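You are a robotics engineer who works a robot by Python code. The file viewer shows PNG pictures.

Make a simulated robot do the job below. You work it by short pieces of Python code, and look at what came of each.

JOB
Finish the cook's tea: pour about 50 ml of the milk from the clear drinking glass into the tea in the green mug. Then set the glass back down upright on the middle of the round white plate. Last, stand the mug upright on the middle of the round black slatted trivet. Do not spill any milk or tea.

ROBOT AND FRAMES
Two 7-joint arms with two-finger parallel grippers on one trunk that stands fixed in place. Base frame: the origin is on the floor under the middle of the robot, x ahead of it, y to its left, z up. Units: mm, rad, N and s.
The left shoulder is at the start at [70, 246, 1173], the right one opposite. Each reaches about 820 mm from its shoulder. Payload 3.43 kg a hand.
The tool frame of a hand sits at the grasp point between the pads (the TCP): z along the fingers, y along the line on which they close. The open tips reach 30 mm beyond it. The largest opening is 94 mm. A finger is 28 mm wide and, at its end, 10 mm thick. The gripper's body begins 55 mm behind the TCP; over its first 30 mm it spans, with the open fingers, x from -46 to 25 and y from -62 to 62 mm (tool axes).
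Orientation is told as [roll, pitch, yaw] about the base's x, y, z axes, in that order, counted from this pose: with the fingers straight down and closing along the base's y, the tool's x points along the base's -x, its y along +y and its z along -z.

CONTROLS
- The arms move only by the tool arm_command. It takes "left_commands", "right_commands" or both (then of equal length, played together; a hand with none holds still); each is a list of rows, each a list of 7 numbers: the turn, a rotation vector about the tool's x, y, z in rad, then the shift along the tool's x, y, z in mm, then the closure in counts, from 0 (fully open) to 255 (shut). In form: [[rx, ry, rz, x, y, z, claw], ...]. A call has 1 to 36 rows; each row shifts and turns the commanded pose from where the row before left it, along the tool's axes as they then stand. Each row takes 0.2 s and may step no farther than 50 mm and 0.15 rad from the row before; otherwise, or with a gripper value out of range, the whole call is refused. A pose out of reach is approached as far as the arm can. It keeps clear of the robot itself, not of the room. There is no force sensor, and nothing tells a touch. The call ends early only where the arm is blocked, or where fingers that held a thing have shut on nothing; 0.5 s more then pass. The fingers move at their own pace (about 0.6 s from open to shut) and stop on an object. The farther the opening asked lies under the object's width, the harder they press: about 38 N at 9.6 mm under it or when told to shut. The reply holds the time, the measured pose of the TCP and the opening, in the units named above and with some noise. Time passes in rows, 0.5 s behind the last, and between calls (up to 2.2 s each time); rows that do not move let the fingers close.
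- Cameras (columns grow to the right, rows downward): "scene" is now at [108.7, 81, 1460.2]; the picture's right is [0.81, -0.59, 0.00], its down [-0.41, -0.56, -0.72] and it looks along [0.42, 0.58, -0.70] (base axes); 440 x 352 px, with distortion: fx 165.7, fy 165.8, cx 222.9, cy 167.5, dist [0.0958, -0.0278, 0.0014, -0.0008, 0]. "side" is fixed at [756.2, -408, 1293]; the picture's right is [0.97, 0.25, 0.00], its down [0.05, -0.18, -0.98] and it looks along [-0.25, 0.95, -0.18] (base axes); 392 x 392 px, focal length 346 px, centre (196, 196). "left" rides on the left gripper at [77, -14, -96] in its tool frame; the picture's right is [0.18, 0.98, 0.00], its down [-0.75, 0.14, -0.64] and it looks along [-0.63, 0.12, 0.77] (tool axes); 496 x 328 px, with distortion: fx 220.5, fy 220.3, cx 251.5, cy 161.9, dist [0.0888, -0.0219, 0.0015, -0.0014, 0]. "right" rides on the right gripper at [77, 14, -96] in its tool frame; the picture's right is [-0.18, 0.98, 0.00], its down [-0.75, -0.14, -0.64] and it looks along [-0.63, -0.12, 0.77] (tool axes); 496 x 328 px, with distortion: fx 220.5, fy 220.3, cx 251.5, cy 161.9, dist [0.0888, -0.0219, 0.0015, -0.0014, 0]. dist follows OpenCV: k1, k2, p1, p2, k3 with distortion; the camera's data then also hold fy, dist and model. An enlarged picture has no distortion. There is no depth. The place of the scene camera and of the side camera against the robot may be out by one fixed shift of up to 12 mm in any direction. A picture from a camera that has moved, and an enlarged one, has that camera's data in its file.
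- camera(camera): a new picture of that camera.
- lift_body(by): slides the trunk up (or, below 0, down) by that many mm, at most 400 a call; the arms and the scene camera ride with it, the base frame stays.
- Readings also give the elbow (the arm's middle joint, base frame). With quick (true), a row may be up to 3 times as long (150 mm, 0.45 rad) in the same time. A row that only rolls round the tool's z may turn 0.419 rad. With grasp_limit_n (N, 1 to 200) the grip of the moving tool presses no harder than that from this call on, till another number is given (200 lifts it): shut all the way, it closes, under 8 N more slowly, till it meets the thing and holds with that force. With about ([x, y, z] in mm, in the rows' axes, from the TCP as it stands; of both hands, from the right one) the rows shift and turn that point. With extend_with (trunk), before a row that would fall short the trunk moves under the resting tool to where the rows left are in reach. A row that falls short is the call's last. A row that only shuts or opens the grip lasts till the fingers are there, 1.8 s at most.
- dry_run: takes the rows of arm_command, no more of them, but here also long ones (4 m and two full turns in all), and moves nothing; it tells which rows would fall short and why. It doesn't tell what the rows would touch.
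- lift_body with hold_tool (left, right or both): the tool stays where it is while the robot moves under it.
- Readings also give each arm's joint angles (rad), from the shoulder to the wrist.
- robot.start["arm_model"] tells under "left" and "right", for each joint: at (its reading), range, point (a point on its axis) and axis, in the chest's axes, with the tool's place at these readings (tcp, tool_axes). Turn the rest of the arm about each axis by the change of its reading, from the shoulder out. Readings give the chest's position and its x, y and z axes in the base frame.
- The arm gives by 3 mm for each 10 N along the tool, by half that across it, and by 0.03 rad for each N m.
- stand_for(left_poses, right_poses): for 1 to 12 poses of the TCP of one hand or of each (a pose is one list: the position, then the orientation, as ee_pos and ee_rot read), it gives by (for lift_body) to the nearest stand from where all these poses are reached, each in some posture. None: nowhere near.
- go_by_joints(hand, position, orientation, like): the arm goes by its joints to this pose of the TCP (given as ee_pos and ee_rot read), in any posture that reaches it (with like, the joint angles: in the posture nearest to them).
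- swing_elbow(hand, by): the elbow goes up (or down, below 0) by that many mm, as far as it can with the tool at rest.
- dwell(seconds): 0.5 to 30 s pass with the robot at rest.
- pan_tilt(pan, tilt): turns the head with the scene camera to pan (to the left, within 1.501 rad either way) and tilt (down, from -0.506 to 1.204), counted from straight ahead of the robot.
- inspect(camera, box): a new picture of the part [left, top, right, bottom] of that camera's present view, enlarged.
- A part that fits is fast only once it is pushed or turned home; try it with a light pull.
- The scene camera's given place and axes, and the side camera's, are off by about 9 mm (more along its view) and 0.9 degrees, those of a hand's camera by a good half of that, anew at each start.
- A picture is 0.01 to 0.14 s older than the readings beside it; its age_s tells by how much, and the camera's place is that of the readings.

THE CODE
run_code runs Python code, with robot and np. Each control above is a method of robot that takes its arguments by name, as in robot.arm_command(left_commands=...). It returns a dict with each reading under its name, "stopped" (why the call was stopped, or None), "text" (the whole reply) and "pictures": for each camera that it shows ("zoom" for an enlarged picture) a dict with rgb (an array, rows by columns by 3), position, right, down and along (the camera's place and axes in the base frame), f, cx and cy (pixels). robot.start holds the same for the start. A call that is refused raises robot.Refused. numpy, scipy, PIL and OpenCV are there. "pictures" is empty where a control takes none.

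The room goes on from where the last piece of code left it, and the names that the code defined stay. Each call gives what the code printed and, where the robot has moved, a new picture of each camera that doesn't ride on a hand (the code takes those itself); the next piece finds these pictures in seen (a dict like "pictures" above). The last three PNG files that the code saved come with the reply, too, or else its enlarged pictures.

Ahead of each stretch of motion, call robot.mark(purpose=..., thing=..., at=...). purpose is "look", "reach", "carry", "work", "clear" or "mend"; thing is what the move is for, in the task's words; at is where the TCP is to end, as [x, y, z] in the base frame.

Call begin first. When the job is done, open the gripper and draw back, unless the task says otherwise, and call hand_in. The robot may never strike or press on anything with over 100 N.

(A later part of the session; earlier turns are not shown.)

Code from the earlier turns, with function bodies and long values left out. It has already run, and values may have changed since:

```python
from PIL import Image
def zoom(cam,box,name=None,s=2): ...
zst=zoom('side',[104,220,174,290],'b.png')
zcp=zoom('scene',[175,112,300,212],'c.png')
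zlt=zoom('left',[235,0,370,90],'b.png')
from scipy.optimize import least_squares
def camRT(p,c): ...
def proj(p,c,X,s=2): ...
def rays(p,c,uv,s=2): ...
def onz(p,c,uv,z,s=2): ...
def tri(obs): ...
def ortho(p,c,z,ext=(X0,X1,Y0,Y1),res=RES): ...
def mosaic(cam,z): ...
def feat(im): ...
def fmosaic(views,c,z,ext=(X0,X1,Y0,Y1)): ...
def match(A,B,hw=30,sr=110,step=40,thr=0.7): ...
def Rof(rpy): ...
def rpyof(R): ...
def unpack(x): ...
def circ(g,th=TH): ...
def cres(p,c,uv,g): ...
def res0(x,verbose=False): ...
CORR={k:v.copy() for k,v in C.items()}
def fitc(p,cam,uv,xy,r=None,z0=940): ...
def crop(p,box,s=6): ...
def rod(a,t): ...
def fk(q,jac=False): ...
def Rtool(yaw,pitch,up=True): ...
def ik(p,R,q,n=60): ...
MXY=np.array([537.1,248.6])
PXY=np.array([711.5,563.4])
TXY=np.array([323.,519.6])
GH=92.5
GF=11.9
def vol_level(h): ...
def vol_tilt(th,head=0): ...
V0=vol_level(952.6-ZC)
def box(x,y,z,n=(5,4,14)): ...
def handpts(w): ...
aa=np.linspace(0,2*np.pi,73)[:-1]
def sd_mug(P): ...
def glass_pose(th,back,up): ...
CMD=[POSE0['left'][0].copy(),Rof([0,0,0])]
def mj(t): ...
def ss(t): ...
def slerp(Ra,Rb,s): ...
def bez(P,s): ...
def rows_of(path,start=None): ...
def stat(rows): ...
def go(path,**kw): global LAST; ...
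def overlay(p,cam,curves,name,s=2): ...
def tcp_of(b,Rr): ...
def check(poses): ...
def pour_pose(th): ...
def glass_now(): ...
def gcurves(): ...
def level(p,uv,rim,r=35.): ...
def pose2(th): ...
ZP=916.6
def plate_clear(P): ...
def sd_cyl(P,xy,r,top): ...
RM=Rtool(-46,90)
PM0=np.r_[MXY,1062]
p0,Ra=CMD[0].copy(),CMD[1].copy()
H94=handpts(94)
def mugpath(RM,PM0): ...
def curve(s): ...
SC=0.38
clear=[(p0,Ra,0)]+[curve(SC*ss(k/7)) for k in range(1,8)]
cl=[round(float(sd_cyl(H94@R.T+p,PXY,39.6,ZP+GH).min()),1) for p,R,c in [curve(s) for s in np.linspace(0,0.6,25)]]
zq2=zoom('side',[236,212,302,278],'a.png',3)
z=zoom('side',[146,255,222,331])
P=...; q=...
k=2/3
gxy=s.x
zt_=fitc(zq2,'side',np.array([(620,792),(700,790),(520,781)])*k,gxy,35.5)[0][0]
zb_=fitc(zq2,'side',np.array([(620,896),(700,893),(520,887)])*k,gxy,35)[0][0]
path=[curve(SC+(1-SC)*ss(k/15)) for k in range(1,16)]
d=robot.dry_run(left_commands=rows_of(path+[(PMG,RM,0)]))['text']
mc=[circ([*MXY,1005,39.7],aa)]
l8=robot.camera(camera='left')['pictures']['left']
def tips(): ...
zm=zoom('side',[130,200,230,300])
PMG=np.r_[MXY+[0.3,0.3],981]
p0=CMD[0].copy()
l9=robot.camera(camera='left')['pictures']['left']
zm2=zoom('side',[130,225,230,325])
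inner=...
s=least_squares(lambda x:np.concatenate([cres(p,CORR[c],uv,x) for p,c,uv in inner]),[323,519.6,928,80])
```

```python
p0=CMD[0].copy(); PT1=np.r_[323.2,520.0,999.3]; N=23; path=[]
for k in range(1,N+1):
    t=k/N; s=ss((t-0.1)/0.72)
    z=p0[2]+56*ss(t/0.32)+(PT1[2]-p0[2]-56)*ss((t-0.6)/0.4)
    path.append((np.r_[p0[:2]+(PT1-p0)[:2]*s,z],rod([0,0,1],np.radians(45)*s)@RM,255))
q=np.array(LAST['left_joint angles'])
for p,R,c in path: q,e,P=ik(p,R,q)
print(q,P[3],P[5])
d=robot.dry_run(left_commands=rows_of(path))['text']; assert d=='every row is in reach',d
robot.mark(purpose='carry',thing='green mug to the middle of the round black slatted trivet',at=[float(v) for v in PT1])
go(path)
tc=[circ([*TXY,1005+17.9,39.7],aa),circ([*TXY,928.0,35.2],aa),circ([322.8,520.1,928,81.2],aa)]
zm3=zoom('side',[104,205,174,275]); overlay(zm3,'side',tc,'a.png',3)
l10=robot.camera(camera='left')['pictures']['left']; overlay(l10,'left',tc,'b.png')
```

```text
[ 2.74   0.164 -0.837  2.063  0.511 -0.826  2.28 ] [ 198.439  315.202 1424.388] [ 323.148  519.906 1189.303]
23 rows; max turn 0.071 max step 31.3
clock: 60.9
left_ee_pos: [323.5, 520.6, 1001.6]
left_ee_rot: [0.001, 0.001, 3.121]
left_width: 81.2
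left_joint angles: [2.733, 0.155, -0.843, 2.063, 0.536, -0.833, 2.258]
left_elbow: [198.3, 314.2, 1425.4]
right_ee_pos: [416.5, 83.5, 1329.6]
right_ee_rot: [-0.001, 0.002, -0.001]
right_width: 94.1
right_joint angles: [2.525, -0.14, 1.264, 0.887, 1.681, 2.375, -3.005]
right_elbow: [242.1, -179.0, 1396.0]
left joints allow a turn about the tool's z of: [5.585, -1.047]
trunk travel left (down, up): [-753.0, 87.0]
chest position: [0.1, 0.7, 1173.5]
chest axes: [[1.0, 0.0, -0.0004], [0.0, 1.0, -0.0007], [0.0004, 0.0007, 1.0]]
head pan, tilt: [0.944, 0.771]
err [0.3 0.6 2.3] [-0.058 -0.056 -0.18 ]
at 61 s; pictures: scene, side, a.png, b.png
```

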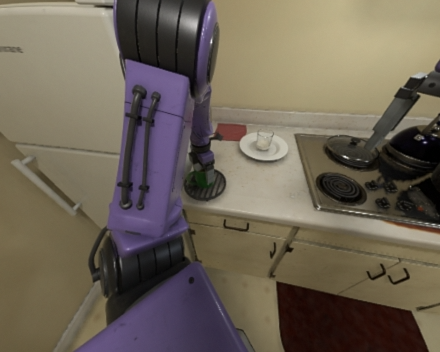

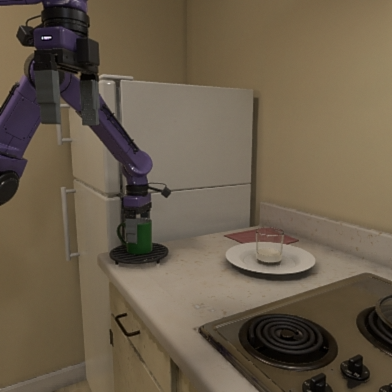

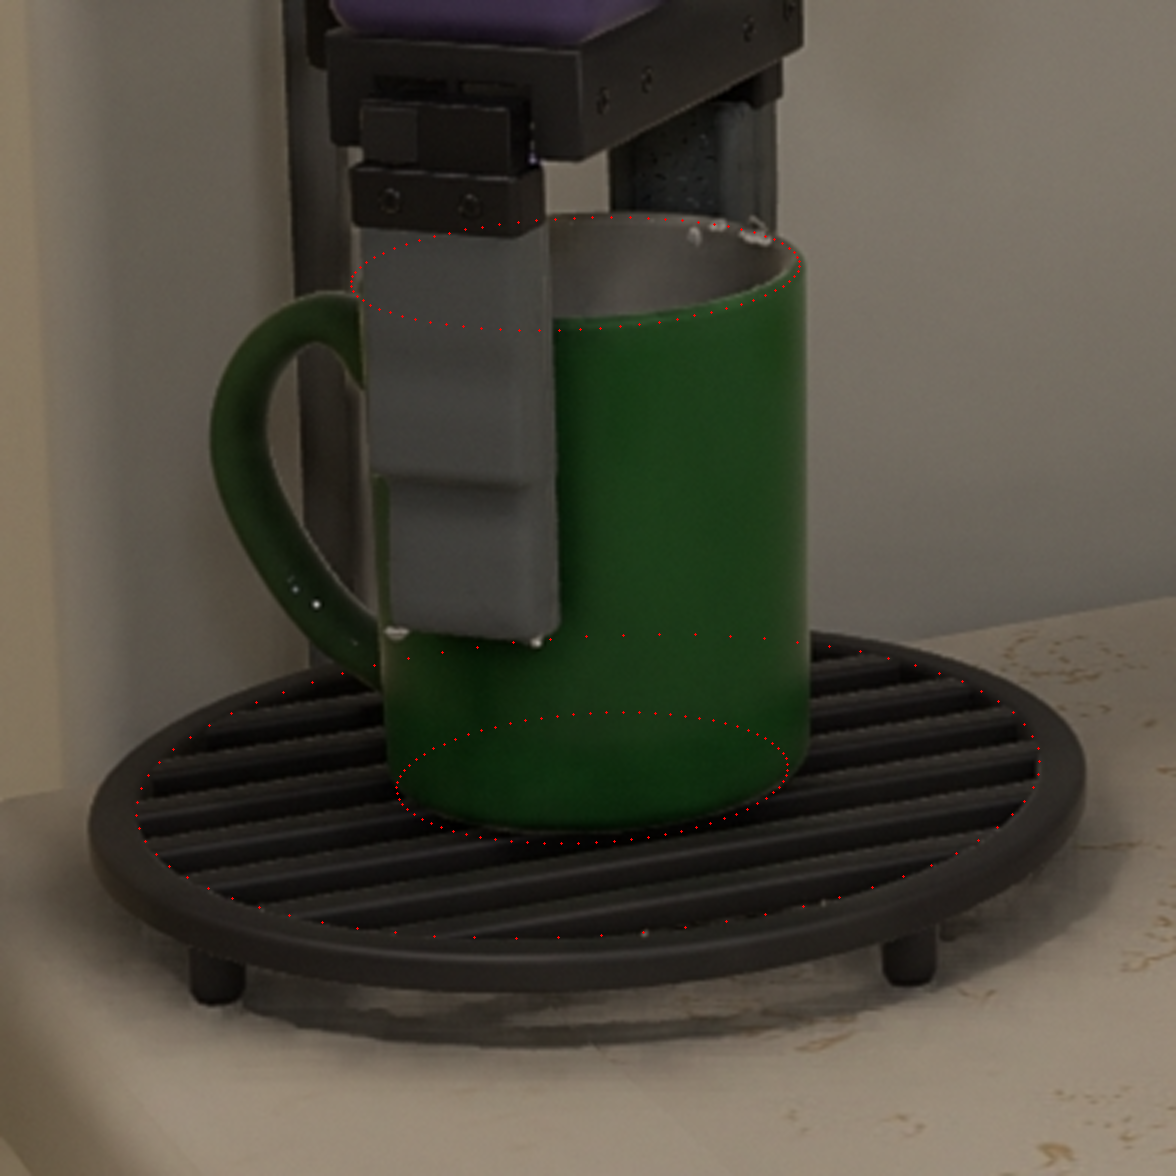

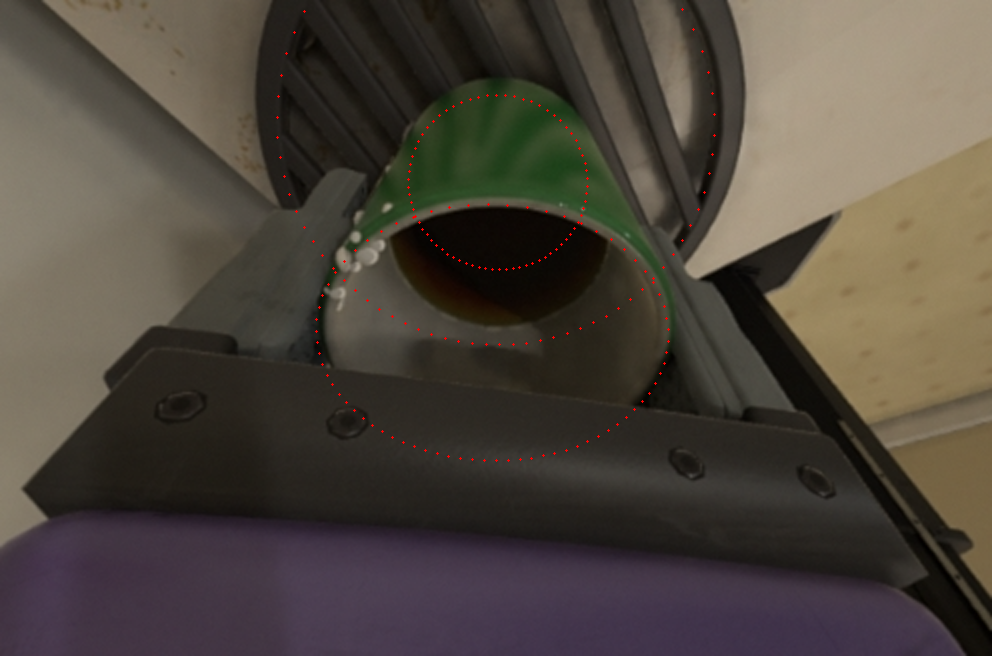

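```python
p0=CMD[0]+[0,0,-0.8]; Ra=CMD[1].copy(); PE=p0+[45,-45,165]
path=[(p0,Ra,255),(p0,Ra,0)]
for k in range(1,12):
    t=k/11; path.append((p0+(PE-p0)*[ss((t-0.48)/0.52),ss((t-0.48)/0.52),ss(t)],Ra,0))
d=robot.dry_run(left_commands=rows_of(path))['text']; assert d=='every row is in reach',d
robot.mark(purpose='clear',thing='green mug',at=[float(v) for v in PE])
go(path)
z=zoom('side',[104,205,174,275]); overlay(z,'side',tc,'a.png',2)
z=zoom('side',[95,130,325,360],'b.png',3)
z=zoom('scene',[235,120,345,220],'c.png',3)
```

```text
13 rows; max turn 0.0 max step 25.0
clock: 64.7
left_ee_pos: [368.7, 474.8, 1164.5]
left_ee_rot: [0.001, 0.0, 3.121]
left_width: 93.8
left_joint angles: [2.786, -0.225, -0.92, 1.88, 0.869, -1.477, 2.527]
left_elbow: [187.3, 206.7, 1437.4]
right_ee_pos: [416.1, 82.9, 1329.8]
right_ee_rot: [0.001, 0.002, -0.001]
right_width: 94.1
right_joint angles: [2.525, -0.141, 1.262, 0.885, 1.681, 2.377, -3.005]
right_elbow: [242.1, -179.0, 1396.0]
left joints allow a turn about the tool's z of: [5.585, -0.524]
trunk travel left (down, up): [-753.0, 87.0]
chest position: [0.1, 0.1, 1172.9]
chest axes: [[1.0, 0.0, -0.0001], [0.0, 1.0, -0.0002], [0.0001, 0.0002, 1.0]]
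head pan, tilt: [0.944, 0.771]
err [ 0.5 -0.2  1. ] [-0.057  0.001 -0.18 ]
at 65 s; pictures: scene, side, a.png, b.png, c.png
```

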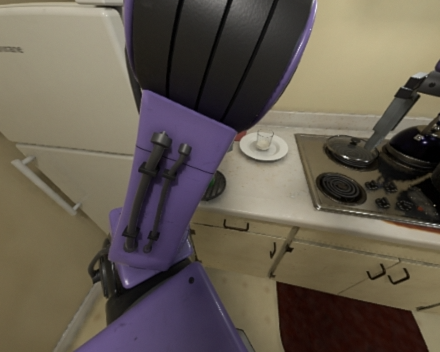

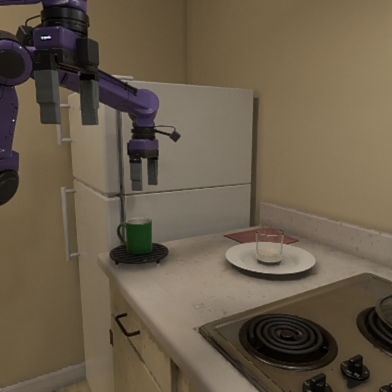

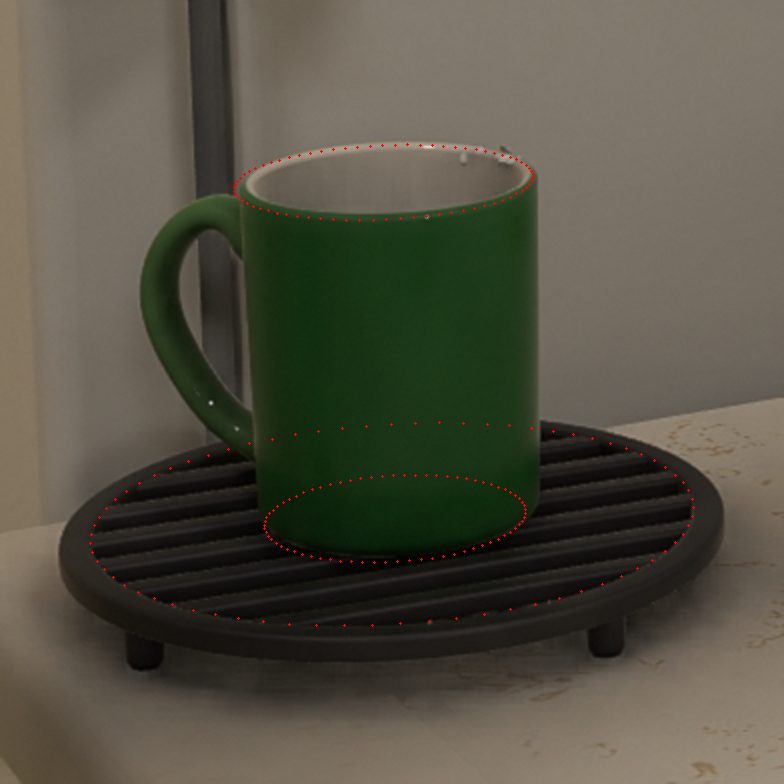

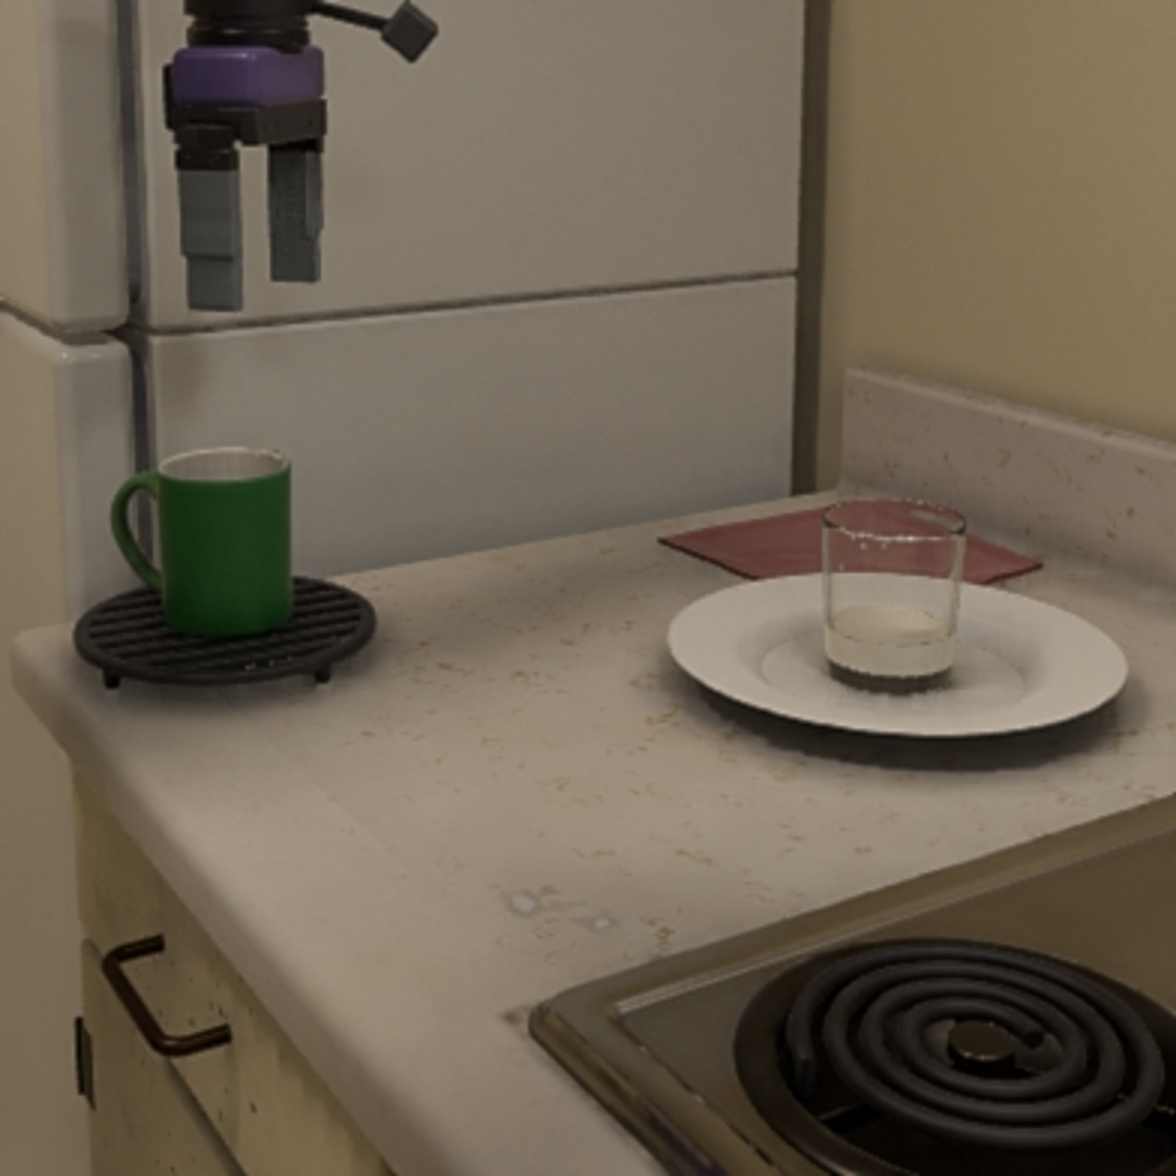

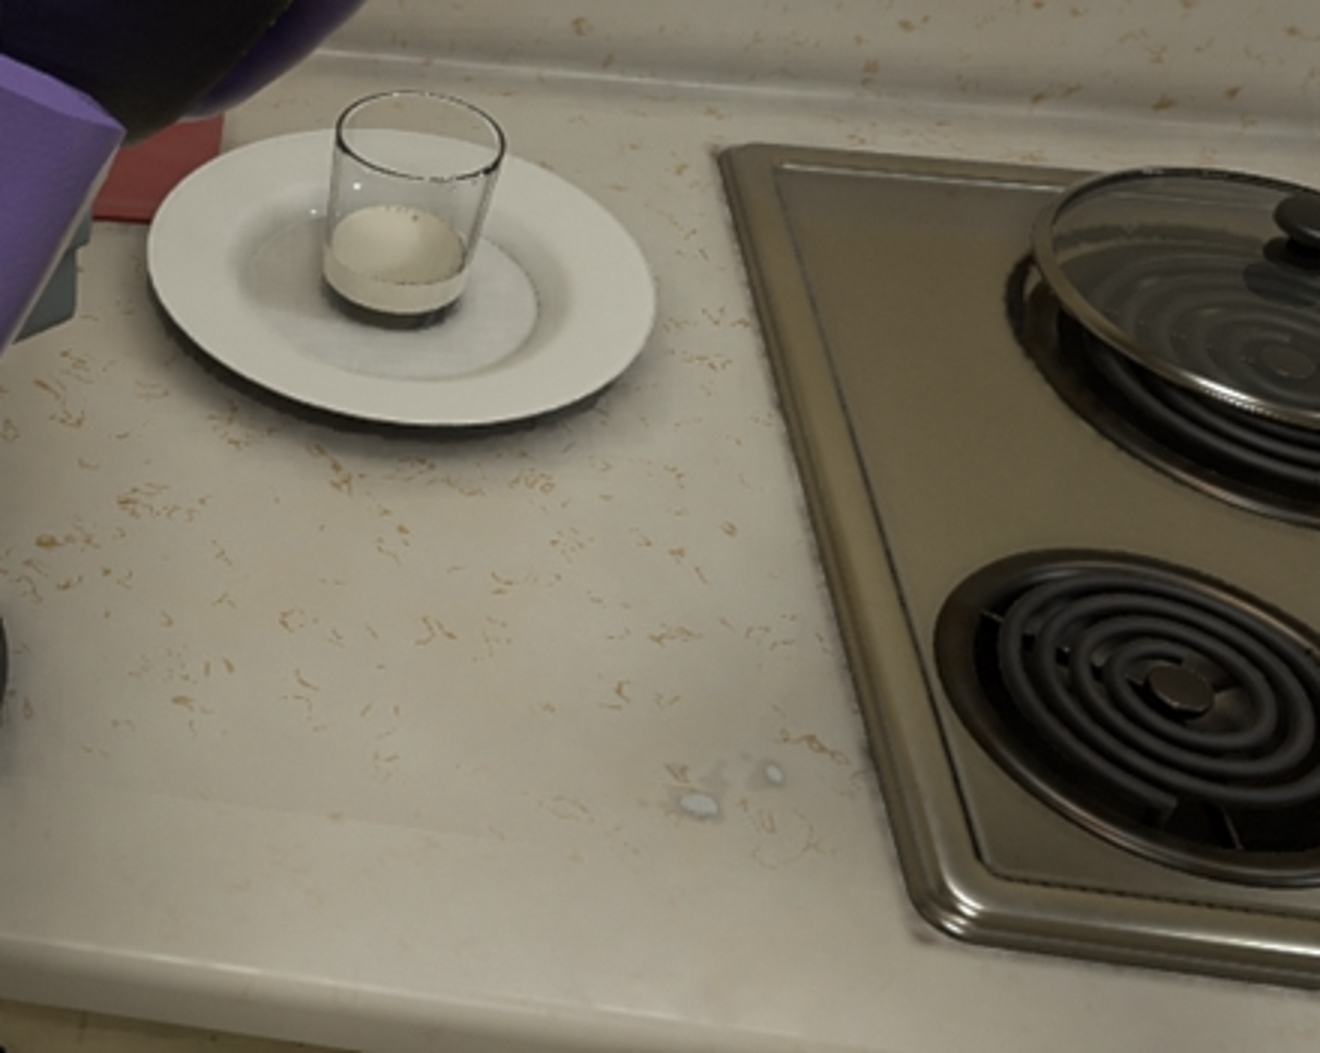

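Request:
hand_in()

```text
Handed in.
```

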